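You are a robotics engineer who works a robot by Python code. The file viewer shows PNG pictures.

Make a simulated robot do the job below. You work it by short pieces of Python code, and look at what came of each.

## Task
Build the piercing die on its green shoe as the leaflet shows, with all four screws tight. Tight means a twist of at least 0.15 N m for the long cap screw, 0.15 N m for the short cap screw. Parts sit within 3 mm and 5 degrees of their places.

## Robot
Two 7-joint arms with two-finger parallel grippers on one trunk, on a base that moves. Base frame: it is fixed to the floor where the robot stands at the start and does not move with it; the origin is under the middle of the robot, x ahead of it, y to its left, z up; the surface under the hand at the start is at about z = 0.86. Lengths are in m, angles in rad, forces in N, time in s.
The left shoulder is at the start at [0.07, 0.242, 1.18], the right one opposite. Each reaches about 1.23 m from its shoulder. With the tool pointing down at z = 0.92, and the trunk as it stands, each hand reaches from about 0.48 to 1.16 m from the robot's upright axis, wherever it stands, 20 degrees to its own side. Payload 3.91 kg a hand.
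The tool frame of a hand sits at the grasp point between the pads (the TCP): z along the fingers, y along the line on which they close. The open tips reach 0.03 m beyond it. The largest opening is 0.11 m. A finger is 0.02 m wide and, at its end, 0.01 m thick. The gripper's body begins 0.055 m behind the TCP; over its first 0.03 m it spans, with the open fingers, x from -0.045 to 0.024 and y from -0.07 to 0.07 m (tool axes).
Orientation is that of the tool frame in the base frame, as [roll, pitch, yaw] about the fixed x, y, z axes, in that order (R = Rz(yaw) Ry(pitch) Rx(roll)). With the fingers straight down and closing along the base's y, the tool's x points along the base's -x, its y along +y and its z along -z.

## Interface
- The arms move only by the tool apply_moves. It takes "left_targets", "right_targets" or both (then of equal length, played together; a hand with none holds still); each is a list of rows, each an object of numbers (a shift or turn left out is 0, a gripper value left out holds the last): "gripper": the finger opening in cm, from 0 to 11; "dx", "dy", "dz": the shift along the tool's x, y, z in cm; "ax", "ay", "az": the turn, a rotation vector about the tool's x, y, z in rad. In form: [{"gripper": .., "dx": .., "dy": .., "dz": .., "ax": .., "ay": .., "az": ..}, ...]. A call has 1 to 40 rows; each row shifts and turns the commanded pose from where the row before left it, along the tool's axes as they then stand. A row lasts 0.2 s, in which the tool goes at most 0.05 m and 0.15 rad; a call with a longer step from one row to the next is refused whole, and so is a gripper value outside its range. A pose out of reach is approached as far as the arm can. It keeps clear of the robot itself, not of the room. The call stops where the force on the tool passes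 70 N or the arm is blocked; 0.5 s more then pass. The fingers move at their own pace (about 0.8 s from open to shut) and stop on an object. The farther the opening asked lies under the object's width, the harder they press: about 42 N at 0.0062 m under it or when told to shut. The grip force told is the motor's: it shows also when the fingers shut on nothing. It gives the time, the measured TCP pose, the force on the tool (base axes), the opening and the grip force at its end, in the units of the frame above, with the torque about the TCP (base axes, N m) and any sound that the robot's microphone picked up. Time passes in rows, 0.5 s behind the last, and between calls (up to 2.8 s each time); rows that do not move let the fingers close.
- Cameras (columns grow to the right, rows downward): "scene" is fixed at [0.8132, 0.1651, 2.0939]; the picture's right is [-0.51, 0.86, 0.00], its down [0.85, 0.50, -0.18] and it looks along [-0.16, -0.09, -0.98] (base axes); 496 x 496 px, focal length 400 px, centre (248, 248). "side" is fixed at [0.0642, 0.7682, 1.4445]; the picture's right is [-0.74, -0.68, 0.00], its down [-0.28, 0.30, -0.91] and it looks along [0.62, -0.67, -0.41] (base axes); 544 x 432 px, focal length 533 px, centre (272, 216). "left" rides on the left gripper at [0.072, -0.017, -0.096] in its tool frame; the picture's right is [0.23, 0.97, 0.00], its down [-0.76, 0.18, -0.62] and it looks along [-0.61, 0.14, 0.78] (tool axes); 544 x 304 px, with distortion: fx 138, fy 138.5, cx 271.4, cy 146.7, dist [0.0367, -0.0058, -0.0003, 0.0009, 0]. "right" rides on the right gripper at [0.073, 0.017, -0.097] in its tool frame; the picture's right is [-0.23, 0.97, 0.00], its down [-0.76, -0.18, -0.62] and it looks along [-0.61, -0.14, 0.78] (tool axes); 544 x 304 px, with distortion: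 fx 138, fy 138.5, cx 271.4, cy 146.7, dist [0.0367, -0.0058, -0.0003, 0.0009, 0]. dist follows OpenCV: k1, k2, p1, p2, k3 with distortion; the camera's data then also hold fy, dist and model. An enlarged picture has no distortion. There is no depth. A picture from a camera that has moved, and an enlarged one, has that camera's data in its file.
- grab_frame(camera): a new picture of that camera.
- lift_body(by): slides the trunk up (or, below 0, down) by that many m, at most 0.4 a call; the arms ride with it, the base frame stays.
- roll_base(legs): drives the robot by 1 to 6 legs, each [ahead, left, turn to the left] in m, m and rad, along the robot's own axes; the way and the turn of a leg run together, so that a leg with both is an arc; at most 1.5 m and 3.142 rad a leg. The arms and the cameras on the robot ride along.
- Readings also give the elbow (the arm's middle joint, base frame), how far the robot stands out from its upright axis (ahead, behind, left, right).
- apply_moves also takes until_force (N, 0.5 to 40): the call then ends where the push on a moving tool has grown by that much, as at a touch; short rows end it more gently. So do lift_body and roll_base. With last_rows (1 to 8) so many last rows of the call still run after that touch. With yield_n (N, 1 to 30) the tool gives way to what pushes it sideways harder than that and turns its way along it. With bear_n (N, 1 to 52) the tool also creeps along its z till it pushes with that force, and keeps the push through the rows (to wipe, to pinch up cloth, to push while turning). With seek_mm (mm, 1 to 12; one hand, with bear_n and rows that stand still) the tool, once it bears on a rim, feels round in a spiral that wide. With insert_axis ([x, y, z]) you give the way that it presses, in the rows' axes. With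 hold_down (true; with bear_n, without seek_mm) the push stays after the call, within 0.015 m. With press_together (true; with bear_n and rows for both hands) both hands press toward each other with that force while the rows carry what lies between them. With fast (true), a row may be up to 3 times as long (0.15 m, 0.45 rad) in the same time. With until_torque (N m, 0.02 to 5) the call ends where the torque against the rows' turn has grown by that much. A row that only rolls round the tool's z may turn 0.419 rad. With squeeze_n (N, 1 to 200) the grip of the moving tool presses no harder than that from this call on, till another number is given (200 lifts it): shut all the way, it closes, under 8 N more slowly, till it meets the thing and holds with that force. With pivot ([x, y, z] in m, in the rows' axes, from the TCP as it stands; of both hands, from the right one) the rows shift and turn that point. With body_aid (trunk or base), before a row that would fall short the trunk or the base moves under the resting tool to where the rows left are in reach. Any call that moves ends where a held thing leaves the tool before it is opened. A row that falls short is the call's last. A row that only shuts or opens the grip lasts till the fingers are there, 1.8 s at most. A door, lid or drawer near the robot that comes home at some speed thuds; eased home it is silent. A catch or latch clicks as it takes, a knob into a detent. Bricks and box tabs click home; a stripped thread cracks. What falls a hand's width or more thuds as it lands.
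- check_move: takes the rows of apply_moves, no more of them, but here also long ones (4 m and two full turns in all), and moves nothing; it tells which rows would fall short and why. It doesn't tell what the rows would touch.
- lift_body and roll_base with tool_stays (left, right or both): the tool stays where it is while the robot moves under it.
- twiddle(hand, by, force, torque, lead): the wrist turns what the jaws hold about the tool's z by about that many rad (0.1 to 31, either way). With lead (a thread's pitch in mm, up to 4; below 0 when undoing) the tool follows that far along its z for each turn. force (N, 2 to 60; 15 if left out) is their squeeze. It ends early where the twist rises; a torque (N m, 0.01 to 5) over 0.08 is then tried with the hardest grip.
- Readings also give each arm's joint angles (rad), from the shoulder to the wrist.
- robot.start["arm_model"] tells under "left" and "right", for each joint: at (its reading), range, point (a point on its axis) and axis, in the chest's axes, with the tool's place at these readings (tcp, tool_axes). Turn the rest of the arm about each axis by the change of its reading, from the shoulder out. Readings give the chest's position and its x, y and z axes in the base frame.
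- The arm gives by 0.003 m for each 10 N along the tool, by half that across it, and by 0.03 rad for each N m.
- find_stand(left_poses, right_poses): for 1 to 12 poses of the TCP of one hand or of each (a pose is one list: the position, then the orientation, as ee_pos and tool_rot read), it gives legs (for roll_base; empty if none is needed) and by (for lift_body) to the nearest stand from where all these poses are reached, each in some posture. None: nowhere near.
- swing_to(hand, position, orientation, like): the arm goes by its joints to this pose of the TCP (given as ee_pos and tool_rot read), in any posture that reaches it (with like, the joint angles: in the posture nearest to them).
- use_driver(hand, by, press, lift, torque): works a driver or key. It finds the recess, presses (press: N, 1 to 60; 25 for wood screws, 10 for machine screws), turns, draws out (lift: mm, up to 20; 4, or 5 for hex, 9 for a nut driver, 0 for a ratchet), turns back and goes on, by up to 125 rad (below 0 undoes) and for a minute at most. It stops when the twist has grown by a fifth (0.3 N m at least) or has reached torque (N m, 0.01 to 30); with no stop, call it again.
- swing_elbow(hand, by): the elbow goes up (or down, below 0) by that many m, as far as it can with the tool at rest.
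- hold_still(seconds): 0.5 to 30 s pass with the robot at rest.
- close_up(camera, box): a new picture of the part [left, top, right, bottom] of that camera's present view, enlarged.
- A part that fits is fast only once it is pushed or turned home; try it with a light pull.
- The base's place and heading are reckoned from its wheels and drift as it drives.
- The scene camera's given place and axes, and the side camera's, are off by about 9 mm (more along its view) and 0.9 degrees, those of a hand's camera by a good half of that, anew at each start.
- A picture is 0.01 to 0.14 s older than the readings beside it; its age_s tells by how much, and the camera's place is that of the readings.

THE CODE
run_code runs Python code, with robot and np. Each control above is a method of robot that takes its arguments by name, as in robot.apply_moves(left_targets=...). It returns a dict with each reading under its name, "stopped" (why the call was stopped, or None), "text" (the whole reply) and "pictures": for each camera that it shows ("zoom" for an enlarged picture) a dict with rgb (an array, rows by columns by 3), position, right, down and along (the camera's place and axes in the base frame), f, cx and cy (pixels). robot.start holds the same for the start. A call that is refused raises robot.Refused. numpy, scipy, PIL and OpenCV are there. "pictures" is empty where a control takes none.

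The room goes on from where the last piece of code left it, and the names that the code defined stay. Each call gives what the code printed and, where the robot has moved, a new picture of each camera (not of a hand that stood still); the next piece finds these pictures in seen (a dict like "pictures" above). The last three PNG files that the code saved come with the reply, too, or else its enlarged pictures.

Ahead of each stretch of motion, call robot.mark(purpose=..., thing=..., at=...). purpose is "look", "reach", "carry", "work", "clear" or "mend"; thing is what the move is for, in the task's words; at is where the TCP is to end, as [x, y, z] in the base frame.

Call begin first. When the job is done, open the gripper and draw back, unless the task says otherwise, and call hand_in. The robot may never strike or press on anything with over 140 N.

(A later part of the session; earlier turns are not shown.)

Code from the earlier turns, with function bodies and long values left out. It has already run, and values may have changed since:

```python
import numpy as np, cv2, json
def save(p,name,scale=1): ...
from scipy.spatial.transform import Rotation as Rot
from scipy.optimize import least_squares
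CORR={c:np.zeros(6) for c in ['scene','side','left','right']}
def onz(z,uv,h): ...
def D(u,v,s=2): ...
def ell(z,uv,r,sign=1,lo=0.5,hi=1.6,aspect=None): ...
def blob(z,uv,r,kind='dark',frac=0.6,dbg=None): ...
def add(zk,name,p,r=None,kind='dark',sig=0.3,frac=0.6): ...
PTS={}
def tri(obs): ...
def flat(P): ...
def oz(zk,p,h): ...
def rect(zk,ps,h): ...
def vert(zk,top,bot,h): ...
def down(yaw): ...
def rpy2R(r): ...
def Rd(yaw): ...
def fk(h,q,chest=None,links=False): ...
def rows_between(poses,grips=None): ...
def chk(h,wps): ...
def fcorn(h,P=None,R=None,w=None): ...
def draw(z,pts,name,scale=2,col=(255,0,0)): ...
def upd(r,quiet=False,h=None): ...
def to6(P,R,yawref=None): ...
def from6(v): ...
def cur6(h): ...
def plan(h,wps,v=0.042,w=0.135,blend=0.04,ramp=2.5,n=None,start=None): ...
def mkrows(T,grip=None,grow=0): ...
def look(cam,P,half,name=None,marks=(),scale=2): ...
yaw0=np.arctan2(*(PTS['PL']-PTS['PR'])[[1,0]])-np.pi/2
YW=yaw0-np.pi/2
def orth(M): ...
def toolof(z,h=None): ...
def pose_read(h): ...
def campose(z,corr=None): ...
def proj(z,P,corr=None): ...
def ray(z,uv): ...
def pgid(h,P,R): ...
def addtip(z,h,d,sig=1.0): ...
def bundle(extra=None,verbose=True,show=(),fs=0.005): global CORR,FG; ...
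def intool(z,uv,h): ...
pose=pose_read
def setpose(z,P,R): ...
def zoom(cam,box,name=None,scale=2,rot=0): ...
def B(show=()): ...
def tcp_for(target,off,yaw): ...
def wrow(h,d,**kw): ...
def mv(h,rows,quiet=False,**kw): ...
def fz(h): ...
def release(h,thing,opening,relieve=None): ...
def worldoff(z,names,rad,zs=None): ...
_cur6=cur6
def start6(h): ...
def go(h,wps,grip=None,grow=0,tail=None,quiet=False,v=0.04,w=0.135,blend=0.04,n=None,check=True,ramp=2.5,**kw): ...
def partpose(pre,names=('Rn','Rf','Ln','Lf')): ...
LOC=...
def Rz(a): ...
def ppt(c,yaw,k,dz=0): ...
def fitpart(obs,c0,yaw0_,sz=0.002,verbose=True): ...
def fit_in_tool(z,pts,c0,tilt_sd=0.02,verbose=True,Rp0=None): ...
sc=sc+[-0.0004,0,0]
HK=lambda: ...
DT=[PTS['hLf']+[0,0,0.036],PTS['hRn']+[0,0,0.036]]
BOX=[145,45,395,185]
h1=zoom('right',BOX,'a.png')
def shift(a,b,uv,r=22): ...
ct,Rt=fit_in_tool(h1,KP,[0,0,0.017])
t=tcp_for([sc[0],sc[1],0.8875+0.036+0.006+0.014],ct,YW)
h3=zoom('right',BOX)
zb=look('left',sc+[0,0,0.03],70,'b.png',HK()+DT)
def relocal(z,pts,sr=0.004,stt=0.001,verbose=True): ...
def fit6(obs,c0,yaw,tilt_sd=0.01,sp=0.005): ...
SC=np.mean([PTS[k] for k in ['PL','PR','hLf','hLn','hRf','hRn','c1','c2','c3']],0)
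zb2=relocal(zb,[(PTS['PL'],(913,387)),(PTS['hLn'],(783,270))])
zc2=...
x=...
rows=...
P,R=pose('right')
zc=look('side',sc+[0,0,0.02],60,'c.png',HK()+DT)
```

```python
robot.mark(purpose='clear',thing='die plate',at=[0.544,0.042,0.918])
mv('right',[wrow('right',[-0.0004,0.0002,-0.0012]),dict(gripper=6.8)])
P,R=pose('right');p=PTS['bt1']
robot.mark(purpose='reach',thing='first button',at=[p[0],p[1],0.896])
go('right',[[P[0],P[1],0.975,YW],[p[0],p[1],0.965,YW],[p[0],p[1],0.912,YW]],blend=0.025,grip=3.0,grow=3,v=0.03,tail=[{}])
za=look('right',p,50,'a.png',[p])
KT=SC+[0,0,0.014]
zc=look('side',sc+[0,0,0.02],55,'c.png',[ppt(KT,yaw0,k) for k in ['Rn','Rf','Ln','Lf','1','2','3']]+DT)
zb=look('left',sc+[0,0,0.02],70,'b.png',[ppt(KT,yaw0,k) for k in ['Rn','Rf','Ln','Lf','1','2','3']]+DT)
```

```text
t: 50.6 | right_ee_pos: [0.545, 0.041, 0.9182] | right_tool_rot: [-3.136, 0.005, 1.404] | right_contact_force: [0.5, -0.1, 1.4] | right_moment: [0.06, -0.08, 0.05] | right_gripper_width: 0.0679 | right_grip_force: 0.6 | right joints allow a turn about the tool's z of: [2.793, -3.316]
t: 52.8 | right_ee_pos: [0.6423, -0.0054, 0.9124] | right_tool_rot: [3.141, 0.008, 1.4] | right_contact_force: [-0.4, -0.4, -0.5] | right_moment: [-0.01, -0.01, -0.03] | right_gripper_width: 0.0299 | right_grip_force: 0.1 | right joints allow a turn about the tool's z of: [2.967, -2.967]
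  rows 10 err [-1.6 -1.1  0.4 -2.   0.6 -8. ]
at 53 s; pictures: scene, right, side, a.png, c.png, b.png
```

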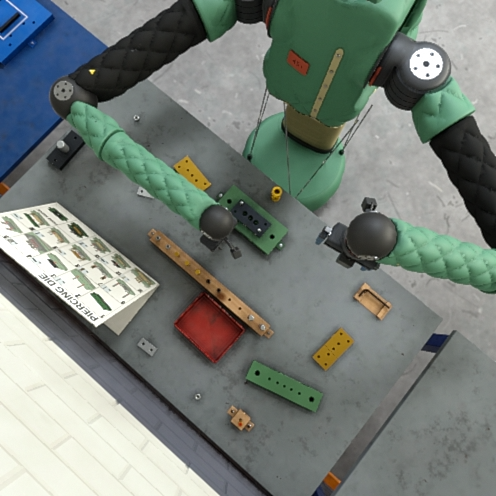

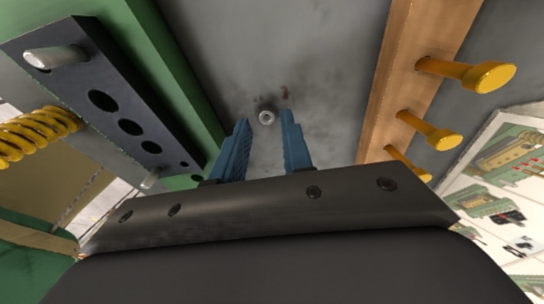

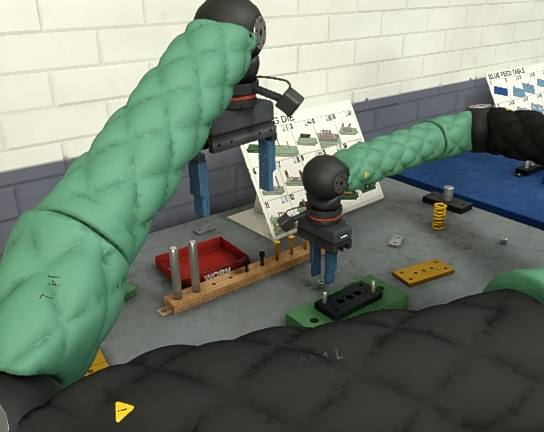

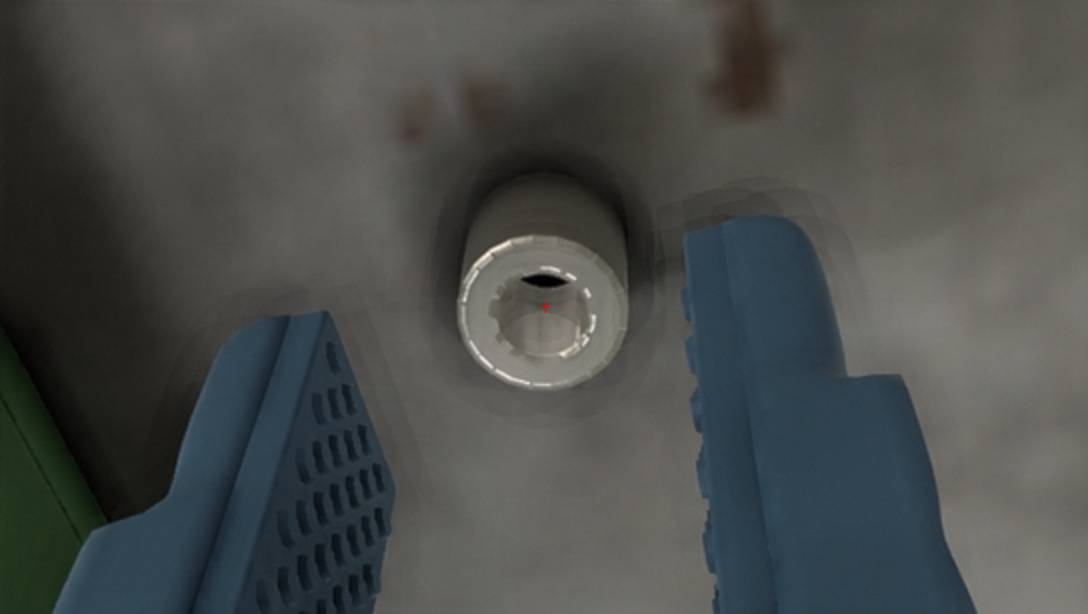

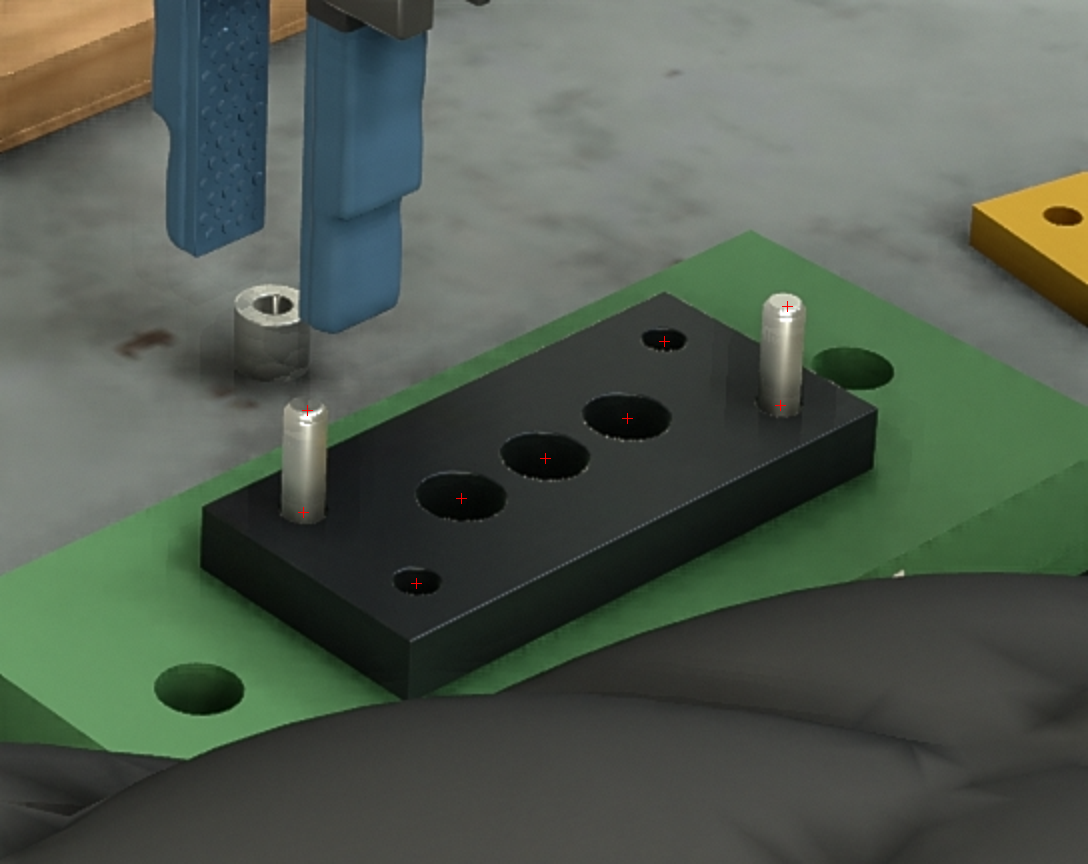

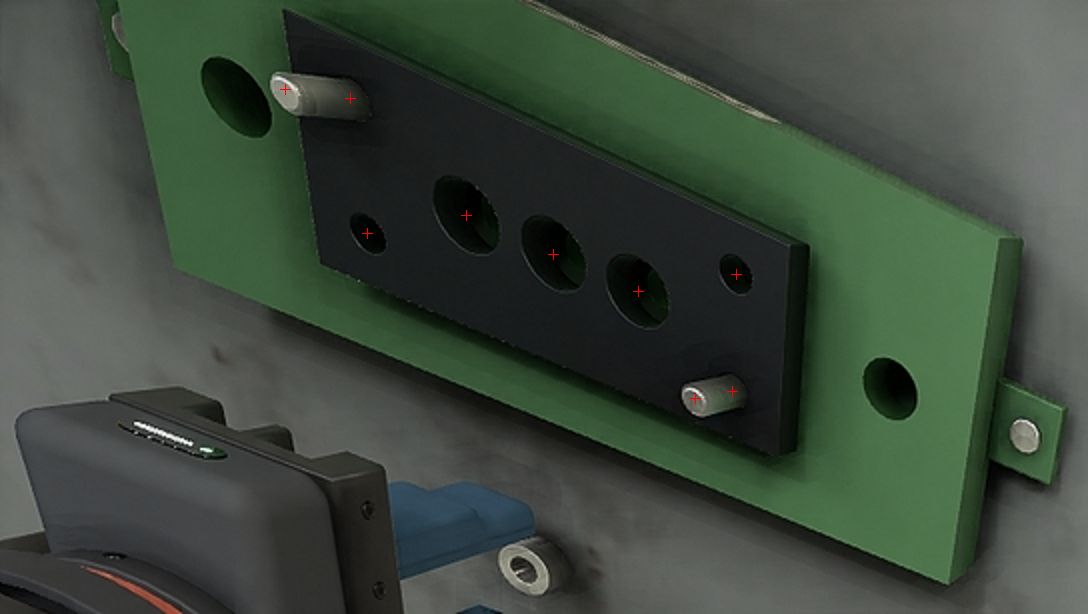

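```python
p=onz(za,D(543,314),PTS['bt1'][2]);print(p-PTS['bt1'],np.linalg.norm(onz(za,D(458,314),p[2])-onz(za,D(628,314),p[2])))
go('right',[[p[0],p[1],0.895,YW]],v=0.009,tail=[{},dict(gripper=0)])
P,R=pose('right');print(R.T@(p-P))
BX=[222,92,312,142]
h0=zoom('right',BX,'a.png')
zc=look('side',p,45,'c.png',[p]+list(fcorn('right').values()))
```

```text
[-0.0005 -0.0006  0.    ] 0.015848785812880545
t: 54.1 | right_ee_pos: [0.6445, -0.0036, 0.8935] | right_tool_rot: [3.135, 0.0, 1.399] | right_contact_force: [0.3, -0.5, -0.3] | right_mean force: [0.0, 0.25, -0.01] | right_moment: [-0.04, 0.0, 0.0] | right_gripper_width: 0.0145 | right_grip_force: 42.0 | right joints allow a turn about the tool's z of: [2.967, -2.967]
  rows 4 err [ 1.1  1.2 -1.5 -3.   6.6  0. ]
[-0.0014 -0.001   0.0198]
at 54 s; pictures: scene, right, side, a.png, c.png
```

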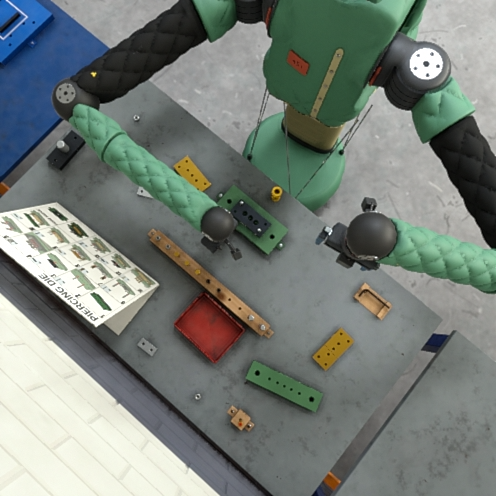

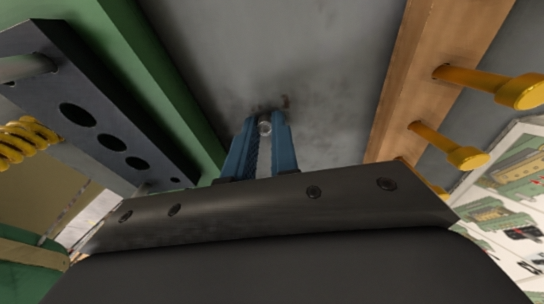

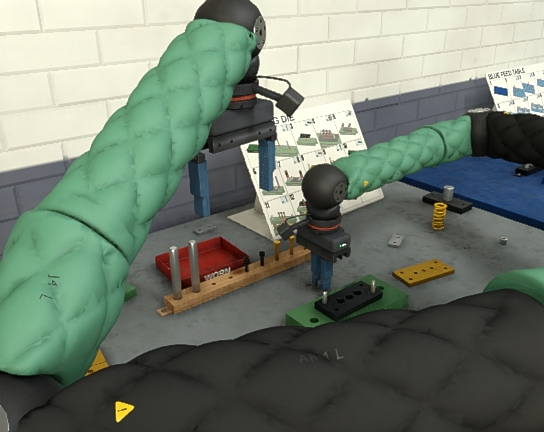

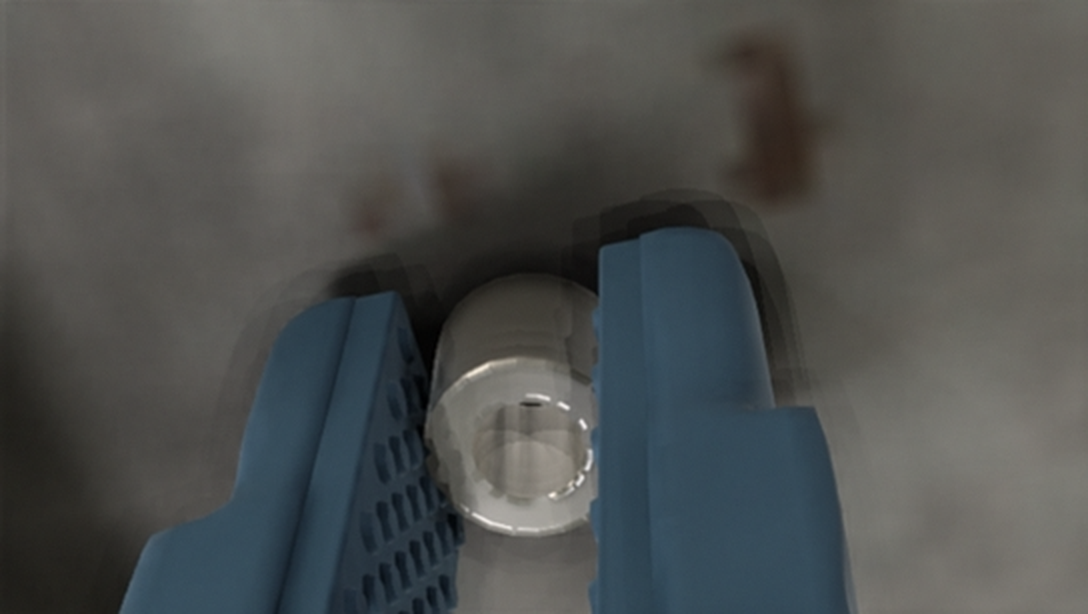

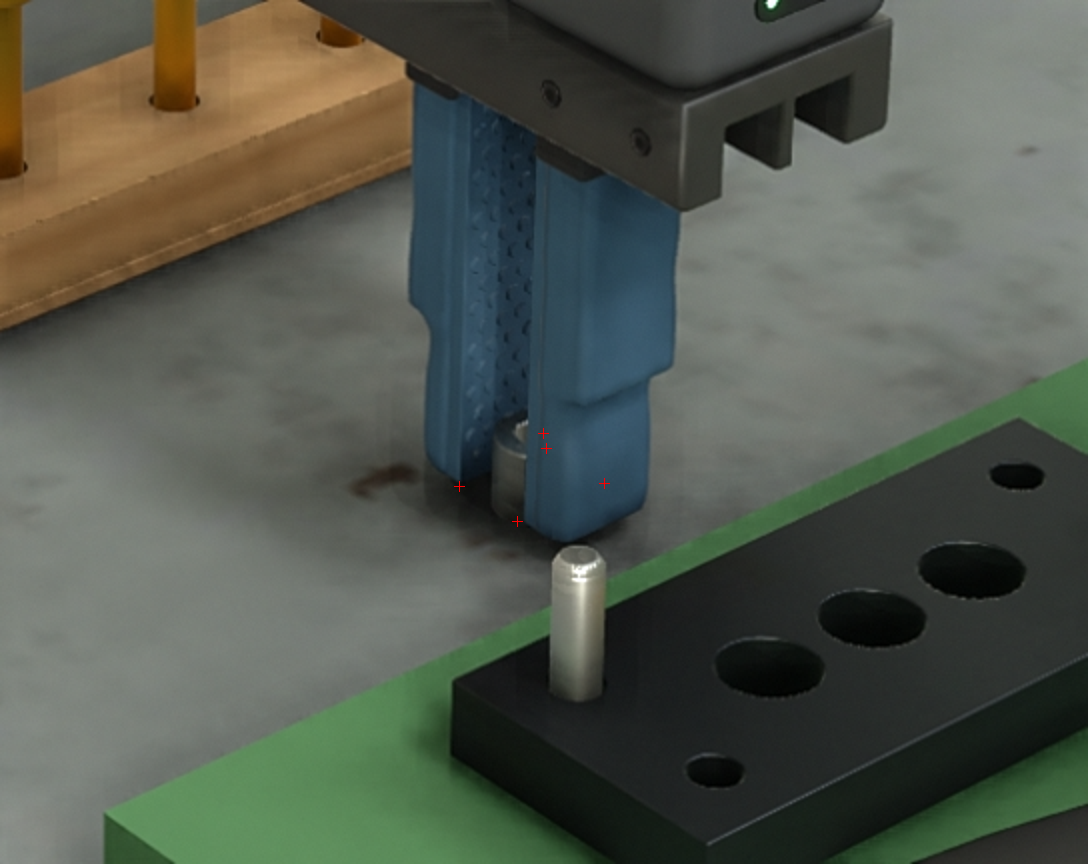

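```python
def toolpt(z,uv,zt):
    P,R=toolof(z);p,d=ray(z,uv);p=R.T@(p-P);d=R.T@d;return p+d*(zt-p[2])/d[2]
bt=toolpt(h0,D(527,447),0.0205);print(bt)
OFF=bt+[0,0,0.014];KT=SC+[0,0,0.014]
hole=ppt(KT,yaw0,'2');t=tcp_for(hole,OFF,YW)
robot.mark(purpose='carry',thing='first button',at=[t[0],t[1],t[2]-0.003])
go('right',[[P[0],P[1],0.953,YW],[t[0],t[1],0.953,YW],[t[0],t[1],t[2]+0.006,YW]],blend=[0.025,0.008],v=0.022,ramp=3,tail=[{}])
P,R=pose('right');tip=P+R@OFF;print('tip-hole',tip-hole)
KH=[ppt(KT,yaw0,k) for k in ['Rn','Rf','Ln','Lf','1','2','3']]
h1=zoom('right',BX);print(shift(h0,h1,(263,223),30))
za=look('right',hole+[0,0.02,0],100,'a.png',KH+[tip,P+R@bt])
zc=look('side',hole,45,'c.png',KH+[tip,P+R@bt])
zb=look('left',hole,45,'b.png',KH+[tip,P+R@bt])
```

```text
[-0.0003 -0.      0.0205]
t: 56.5 | right_ee_pos: [0.5425, 0.044, 0.9437] | right_tool_rot: [-3.135, 0.002, 1.399] | right_contact_force: [-0.2, 0.5, -0.5] | right_moment: [-0.03, 0.01, -0.03] | right_gripper_width: 0.0145 | right_grip_force: 42.0 | right joints allow a turn about the tool's z of: [2.793, -3.142]
  rows 11 err [-1.4  0.4  1.7 -3.  -6.6 -2. ]
tip-hole [-0.0017  0.0003  0.0077]
[-0.14  0.12  0.71]
at 57 s; pictures: scene, right, side, a.png, c.png, b.png
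```

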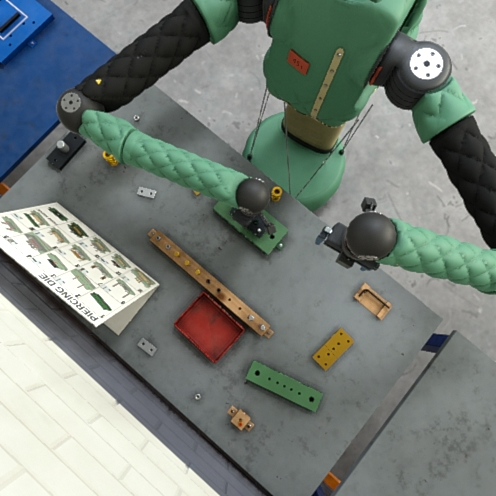

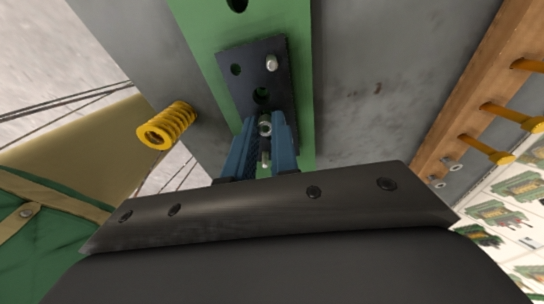

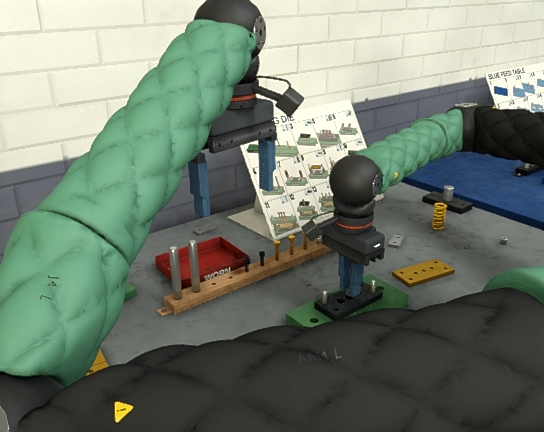

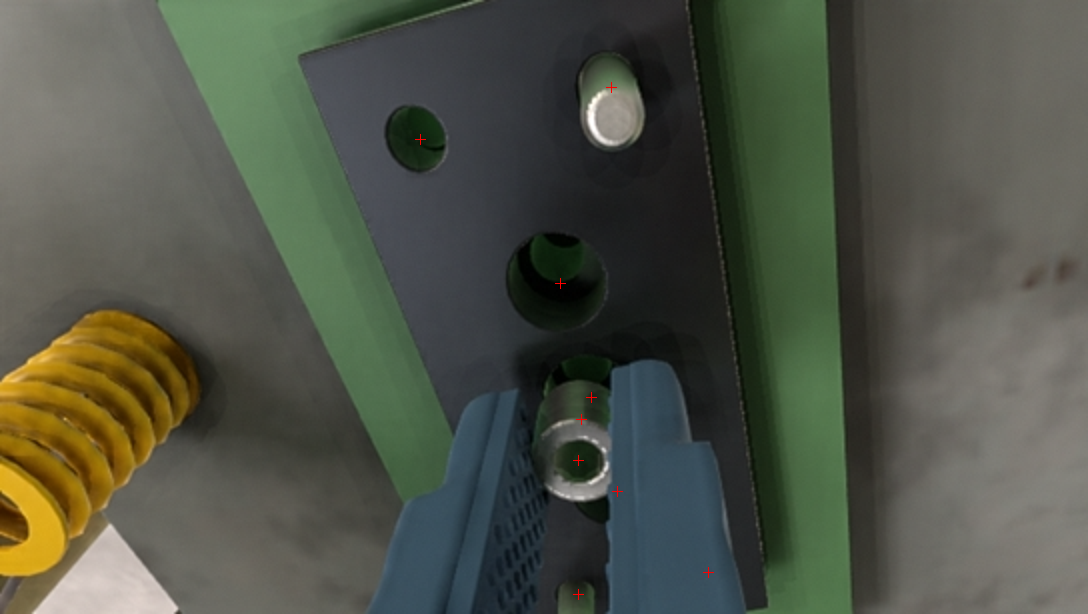

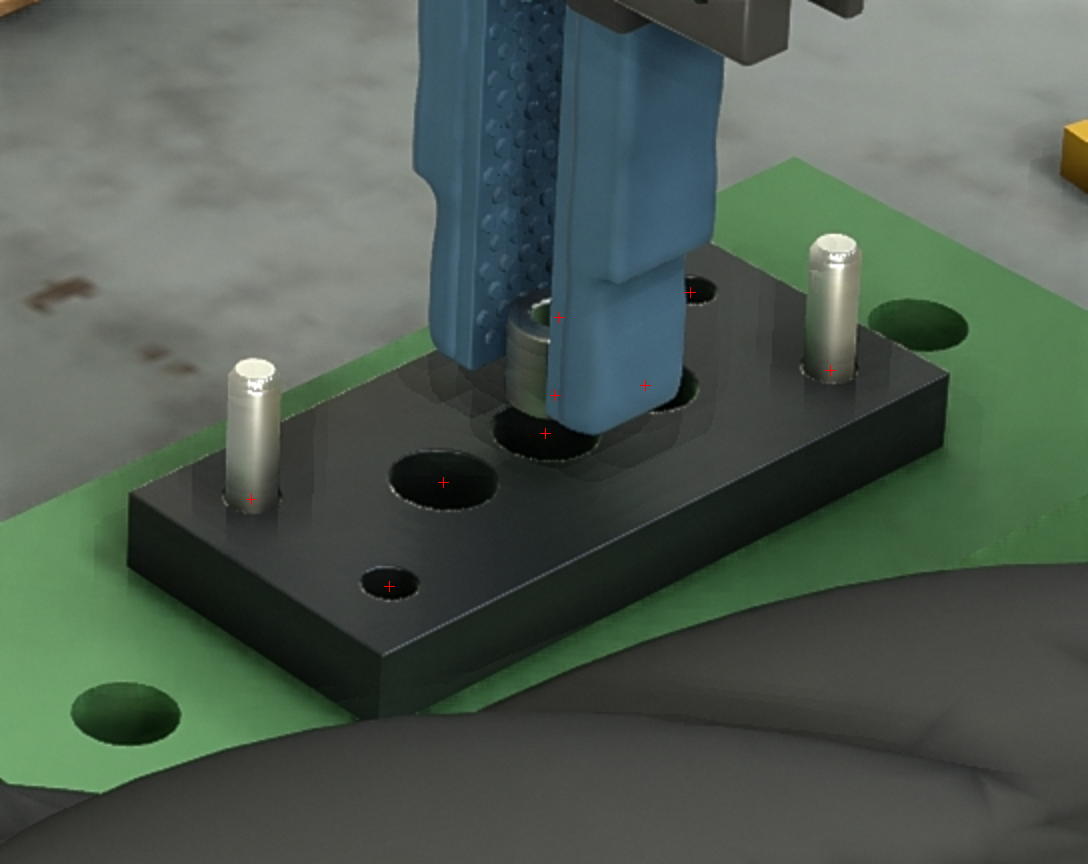

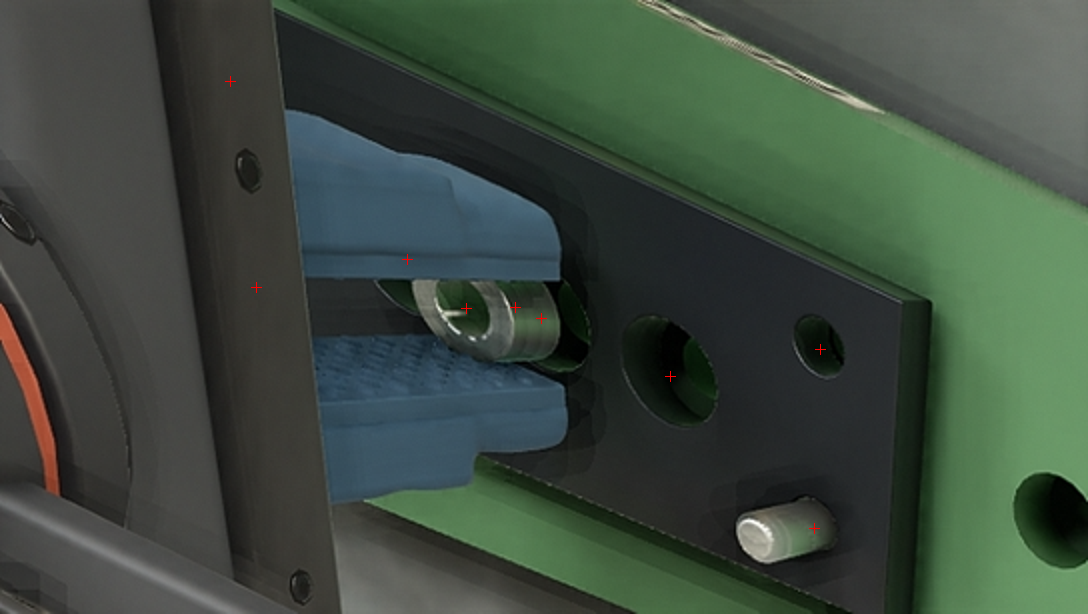

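```python
def target_in_tool(z,pts,target,sz=0.001):
    """where a world target lies in the tool frame, from known world points seen by that hand's camera"""
    z2=relocal(z,pts,sr=0.003,stt=sz);P,R=toolof(z2);return R.T@(np.array(target)-P),P,R
tt,Pv,Rv=target_in_tool(za,[(ppt(KT,yaw0,'3'),(557,281)),(ppt(KT,yaw0,'Ln'),(417,138))],hole)
e=hole-(Pv+Rv@OFF);print('e',e)
rows=[wrow('right',[e[0],e[1],-0.002])]+[wrow('right',[0,0,-0.002])]*6
r=mv('right',rows,until_force=4)
P,R=pose('right');tip=P+R@OFF;print('tip-hole',tip-hole)
za=look('right',hole+[0,0.02,0],100,'a.png',KH+[tip,P+R@bt])
zb=look('left',hole,45,'b.png',KH+[tip,P+R@bt])
```

```text
relocal right [-0.49  0.26  0.78  0.53  0.45 -0.43] res [0.2 0.2]
e [ 0.0012  0.     -0.0084]
t: 58.2 | right_ee_pos: [0.5439, 0.0447, 0.935] | right_tool_rot: [-3.135, 0.002, 1.399] | right_contact_force: [-0.2, 1.1, 1.8] | right_moment: [0.06, -0.01, -0.03] | right_gripper_width: 0.0145 | right_grip_force: 41.4 | right joints allow a turn about the tool's z of: [2.793, -3.142] | stopped in row 6 (right hand): the force on the tool changed by as much as was asked; the commanded pose now lies on the row's line, as far along as the tool got
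tip-hole [-0.0003  0.001  -0.001 ]
at 58 s; pictures: scene, right, side, a.png, b.png
```

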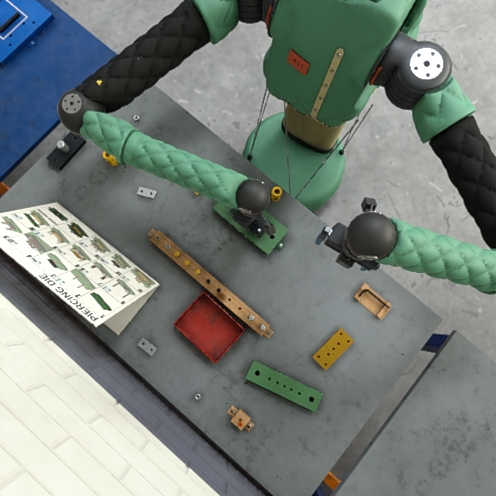

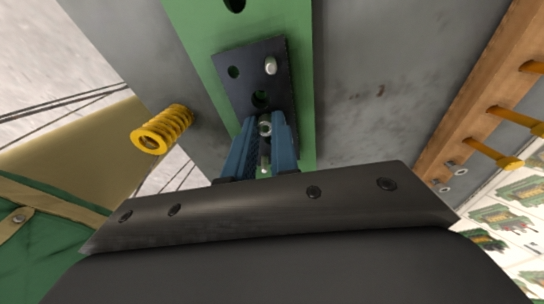

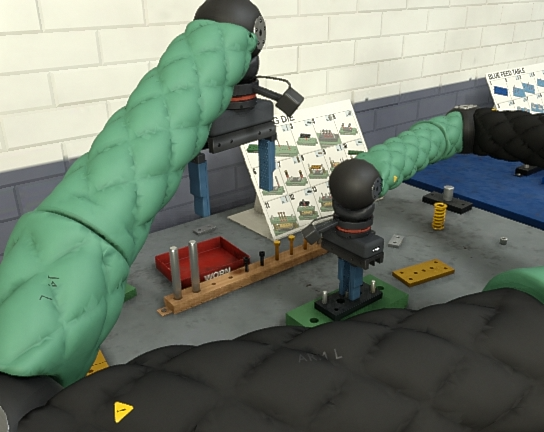

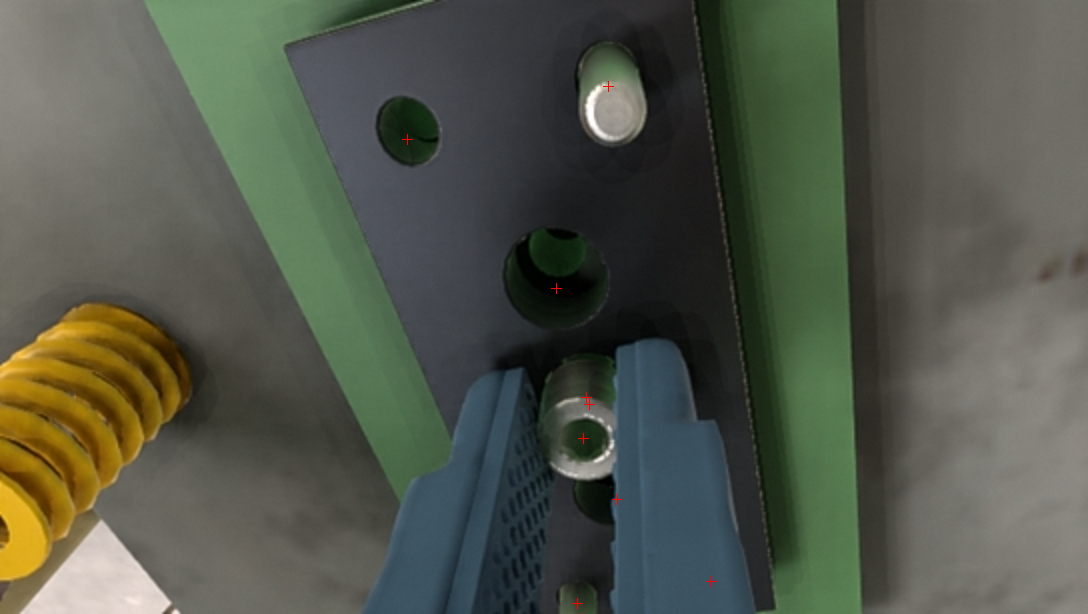

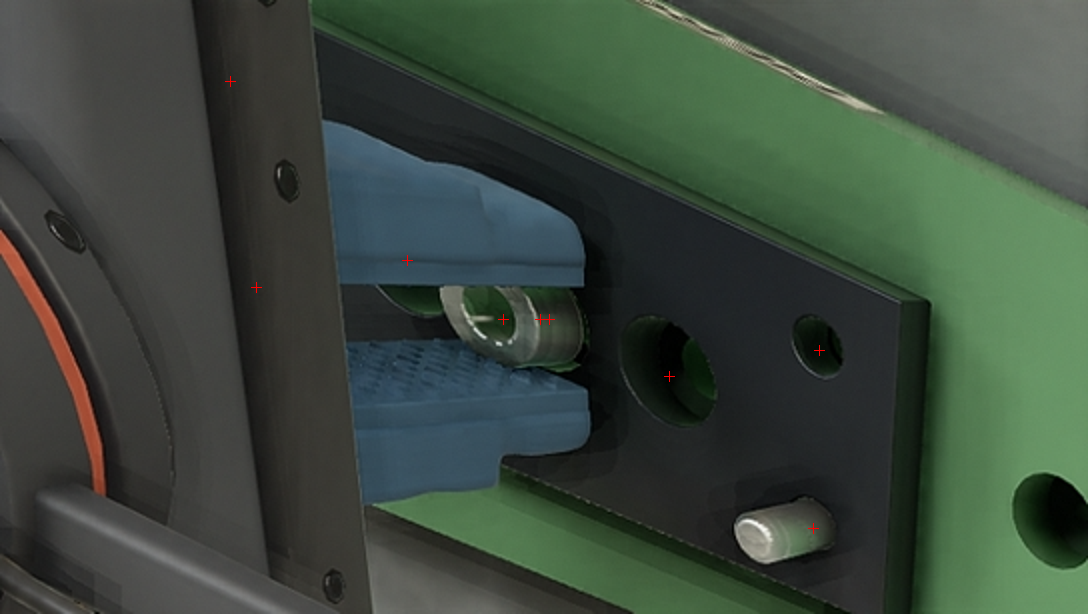

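```python
tt,Pv,Rv=target_in_tool(za,[(ppt(KT,yaw0,'3'),(556,278)),(ppt(KT,yaw0,'Ln'),(408,130))],hole)
e=hole-(Pv+Rv@OFF);print('e',e)
r=mv('right',[{}]*2,bear_n=8,seek_mm=2)
P,R=pose('right');tip=P+R@OFF;print('tip-hole',tip-hole)
za=look('right',hole+[0,0.02,0],100,'a.png',KH+[tip,P+R@bt])
zc=look('side',hole,45,'c.png',KH+[tip,P+R@bt])
```

```text
relocal right [-1.66 -0.28  0.46  0.07  1.53 -0.55] res [0.3 0.3]
e [ 0.0006 -0.     -0.0006]
t: 65.2 | right_ee_pos: [0.5443, 0.0456, 0.9328] | right_tool_rot: [3.134, 0.021, 1.4] | right_contact_force: [1.0, -4.9, 1.8] | right_mean force: [-0.59, 0.73, 7.26] | right_moment: [-0.12, 0.06, 0.0] | right_gripper_width: 0.0144 | right_grip_force: 41.7 | right joints allow a turn about the tool's z of: [2.793, -3.316] | the right tool went since the first touch: [0.0005, 0.0021, -0.0035] | stopped in row 2 (right hand): it sank and bears again, or is held from two sides; the commanded pose is now the measured one
tip-hole [ 0.0005  0.0012 -0.0031]
at 65 s; pictures: scene, right, side, a.png, c.png
```

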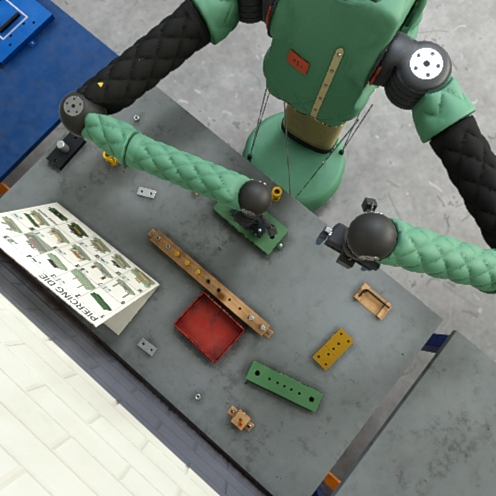

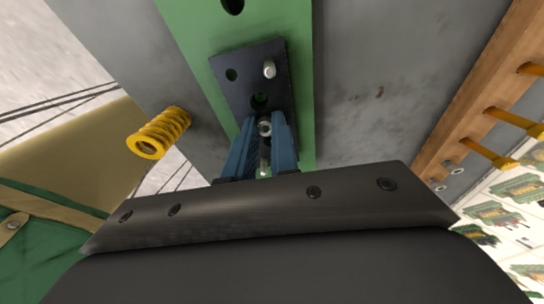

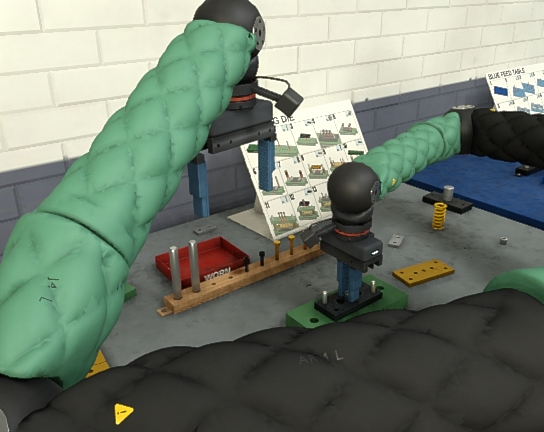

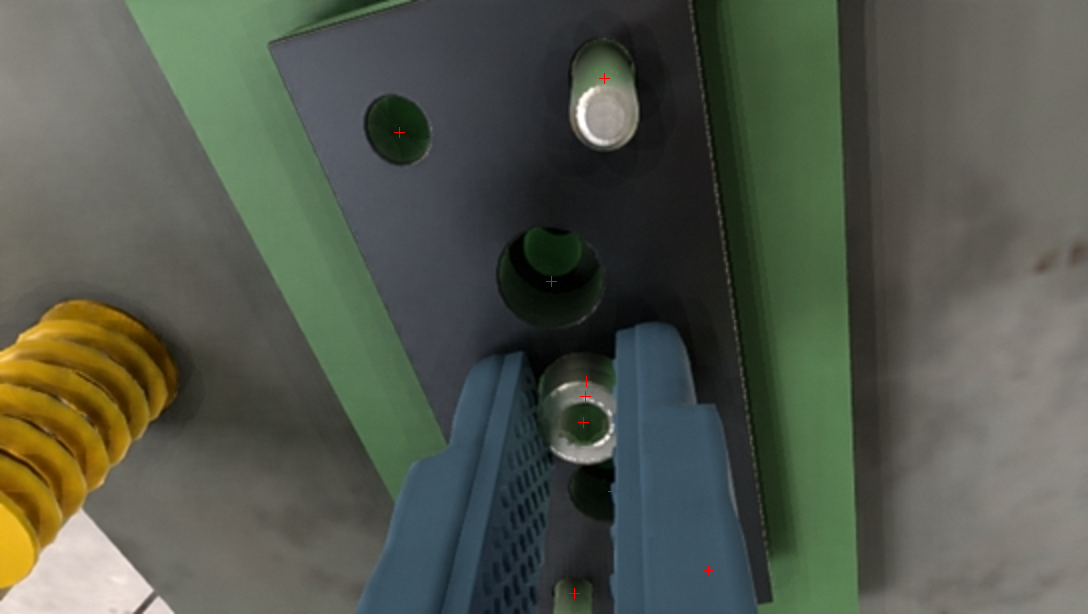

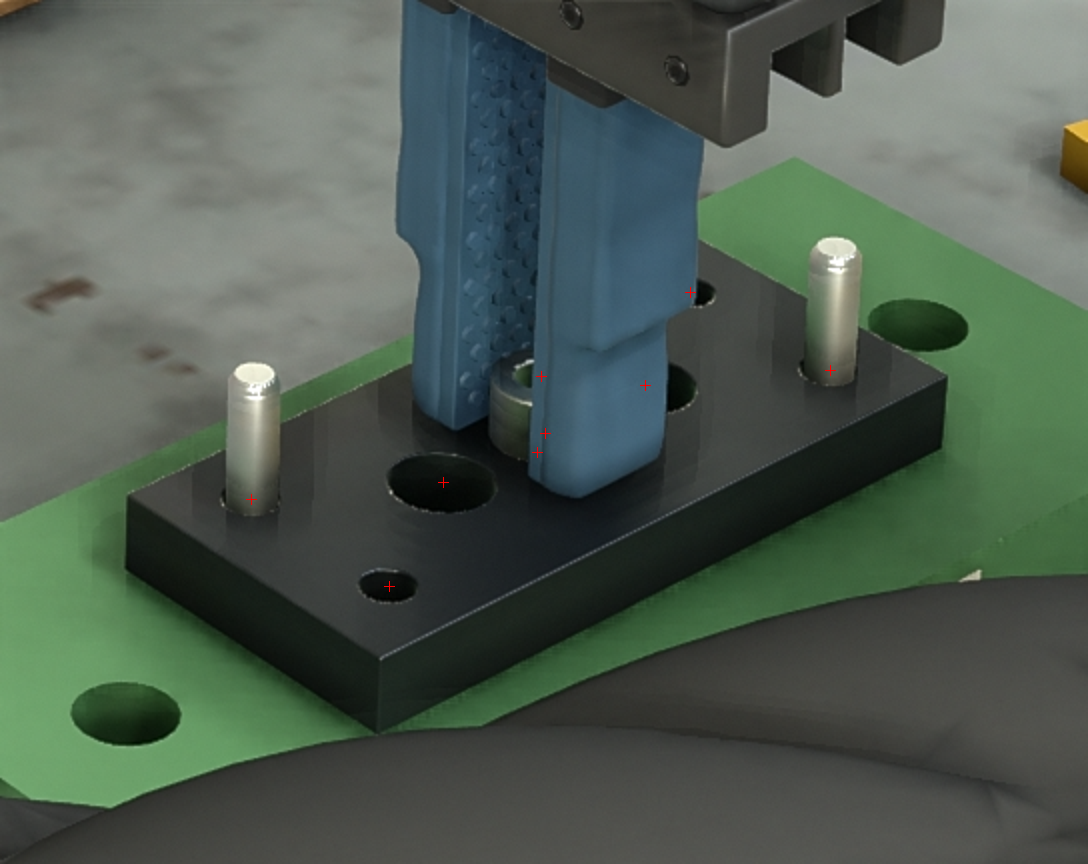

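```python
robot.mark(purpose='clear',thing='first button',at=[0.544,0.044,0.935])
r=mv('right',[dict(dz=-0.06),dict(gripper=3.0)])
za=look('right',hole+[0,0.02,0],100,'a.png')
zc=look('side',hole,45,'c.png')
```

```text
t: 66.0 | right_ee_pos: [0.5441, 0.0456, 0.934] | right_tool_rot: [3.137, 0.011, 1.398] | right_contact_force: [0.2, -0.1, -1.4] | right_moment: [0.0, 0.0, -0.02] | right_gripper_width: 0.0295 | right_grip_force: 0.0 | right joints allow a turn about the tool's z of: [2.793, -3.316]
at 66 s; pictures: scene, right, side, a.png, c.png
```

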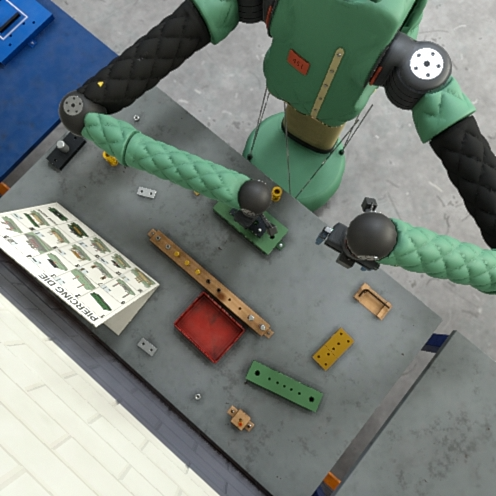

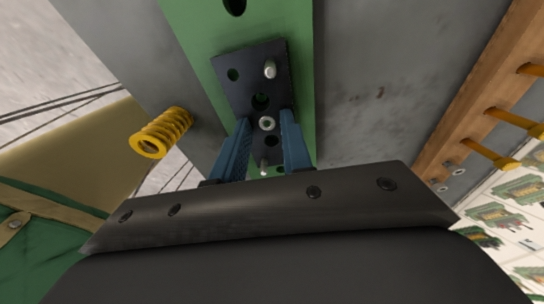

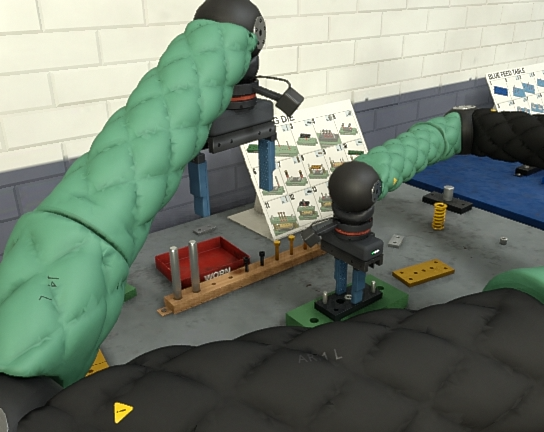

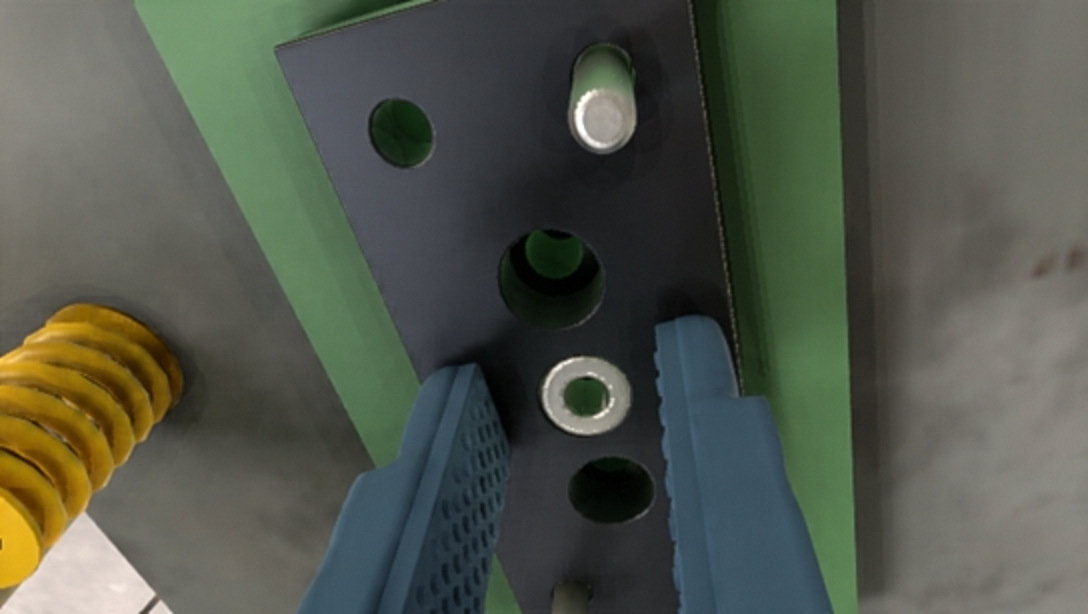

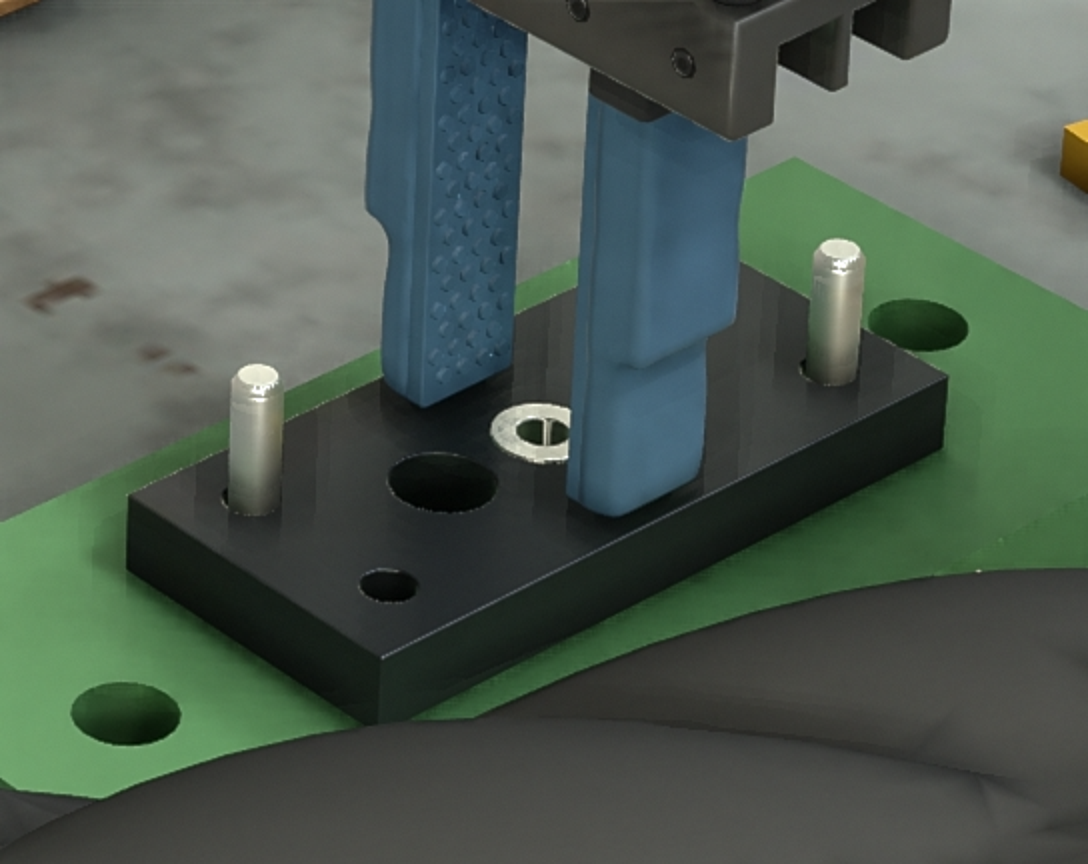

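```python
def start6(h):
    s=_cur6(h);a=np.abs(s[4:]);s[4:]=np.where(a>0.03,s[4:],np.where(a>0.005,s[4:]*0.6,0));return s
P,R=pose('right');p=PTS['bt2']
robot.mark(purpose='reach',thing='second button',at=[p[0],p[1],0.896])
go('right',[[P[0],P[1],0.99,YW],[p[0],p[1],0.975,YW],[p[0],p[1],0.912,YW]],blend=0.03,v=0.042,tail=[{}])
za=look('right',p,50,'a.png',[p])
zc=look('side',p,45,'c.png',[p]+list(fcorn('right').values()))
```

```text
t: 70.9 | right_ee_pos: [0.4401, -0.4507, 0.9129] | right_tool_rot: [3.131, 0.003, 1.408] | right_contact_force: [0.0, 1.5, 0.0] | right_moment: [0.01, 0.02, 0.03] | right_gripper_width: 0.0295 | right_grip_force: 0.1 | right joints allow a turn about the tool's z of: [3.491, -2.269]
  rows 18 err [-0.6 -2.9  0.9  6.  10.6 -3. ]
at 71 s; pictures: scene, right, side, a.png, c.png
```

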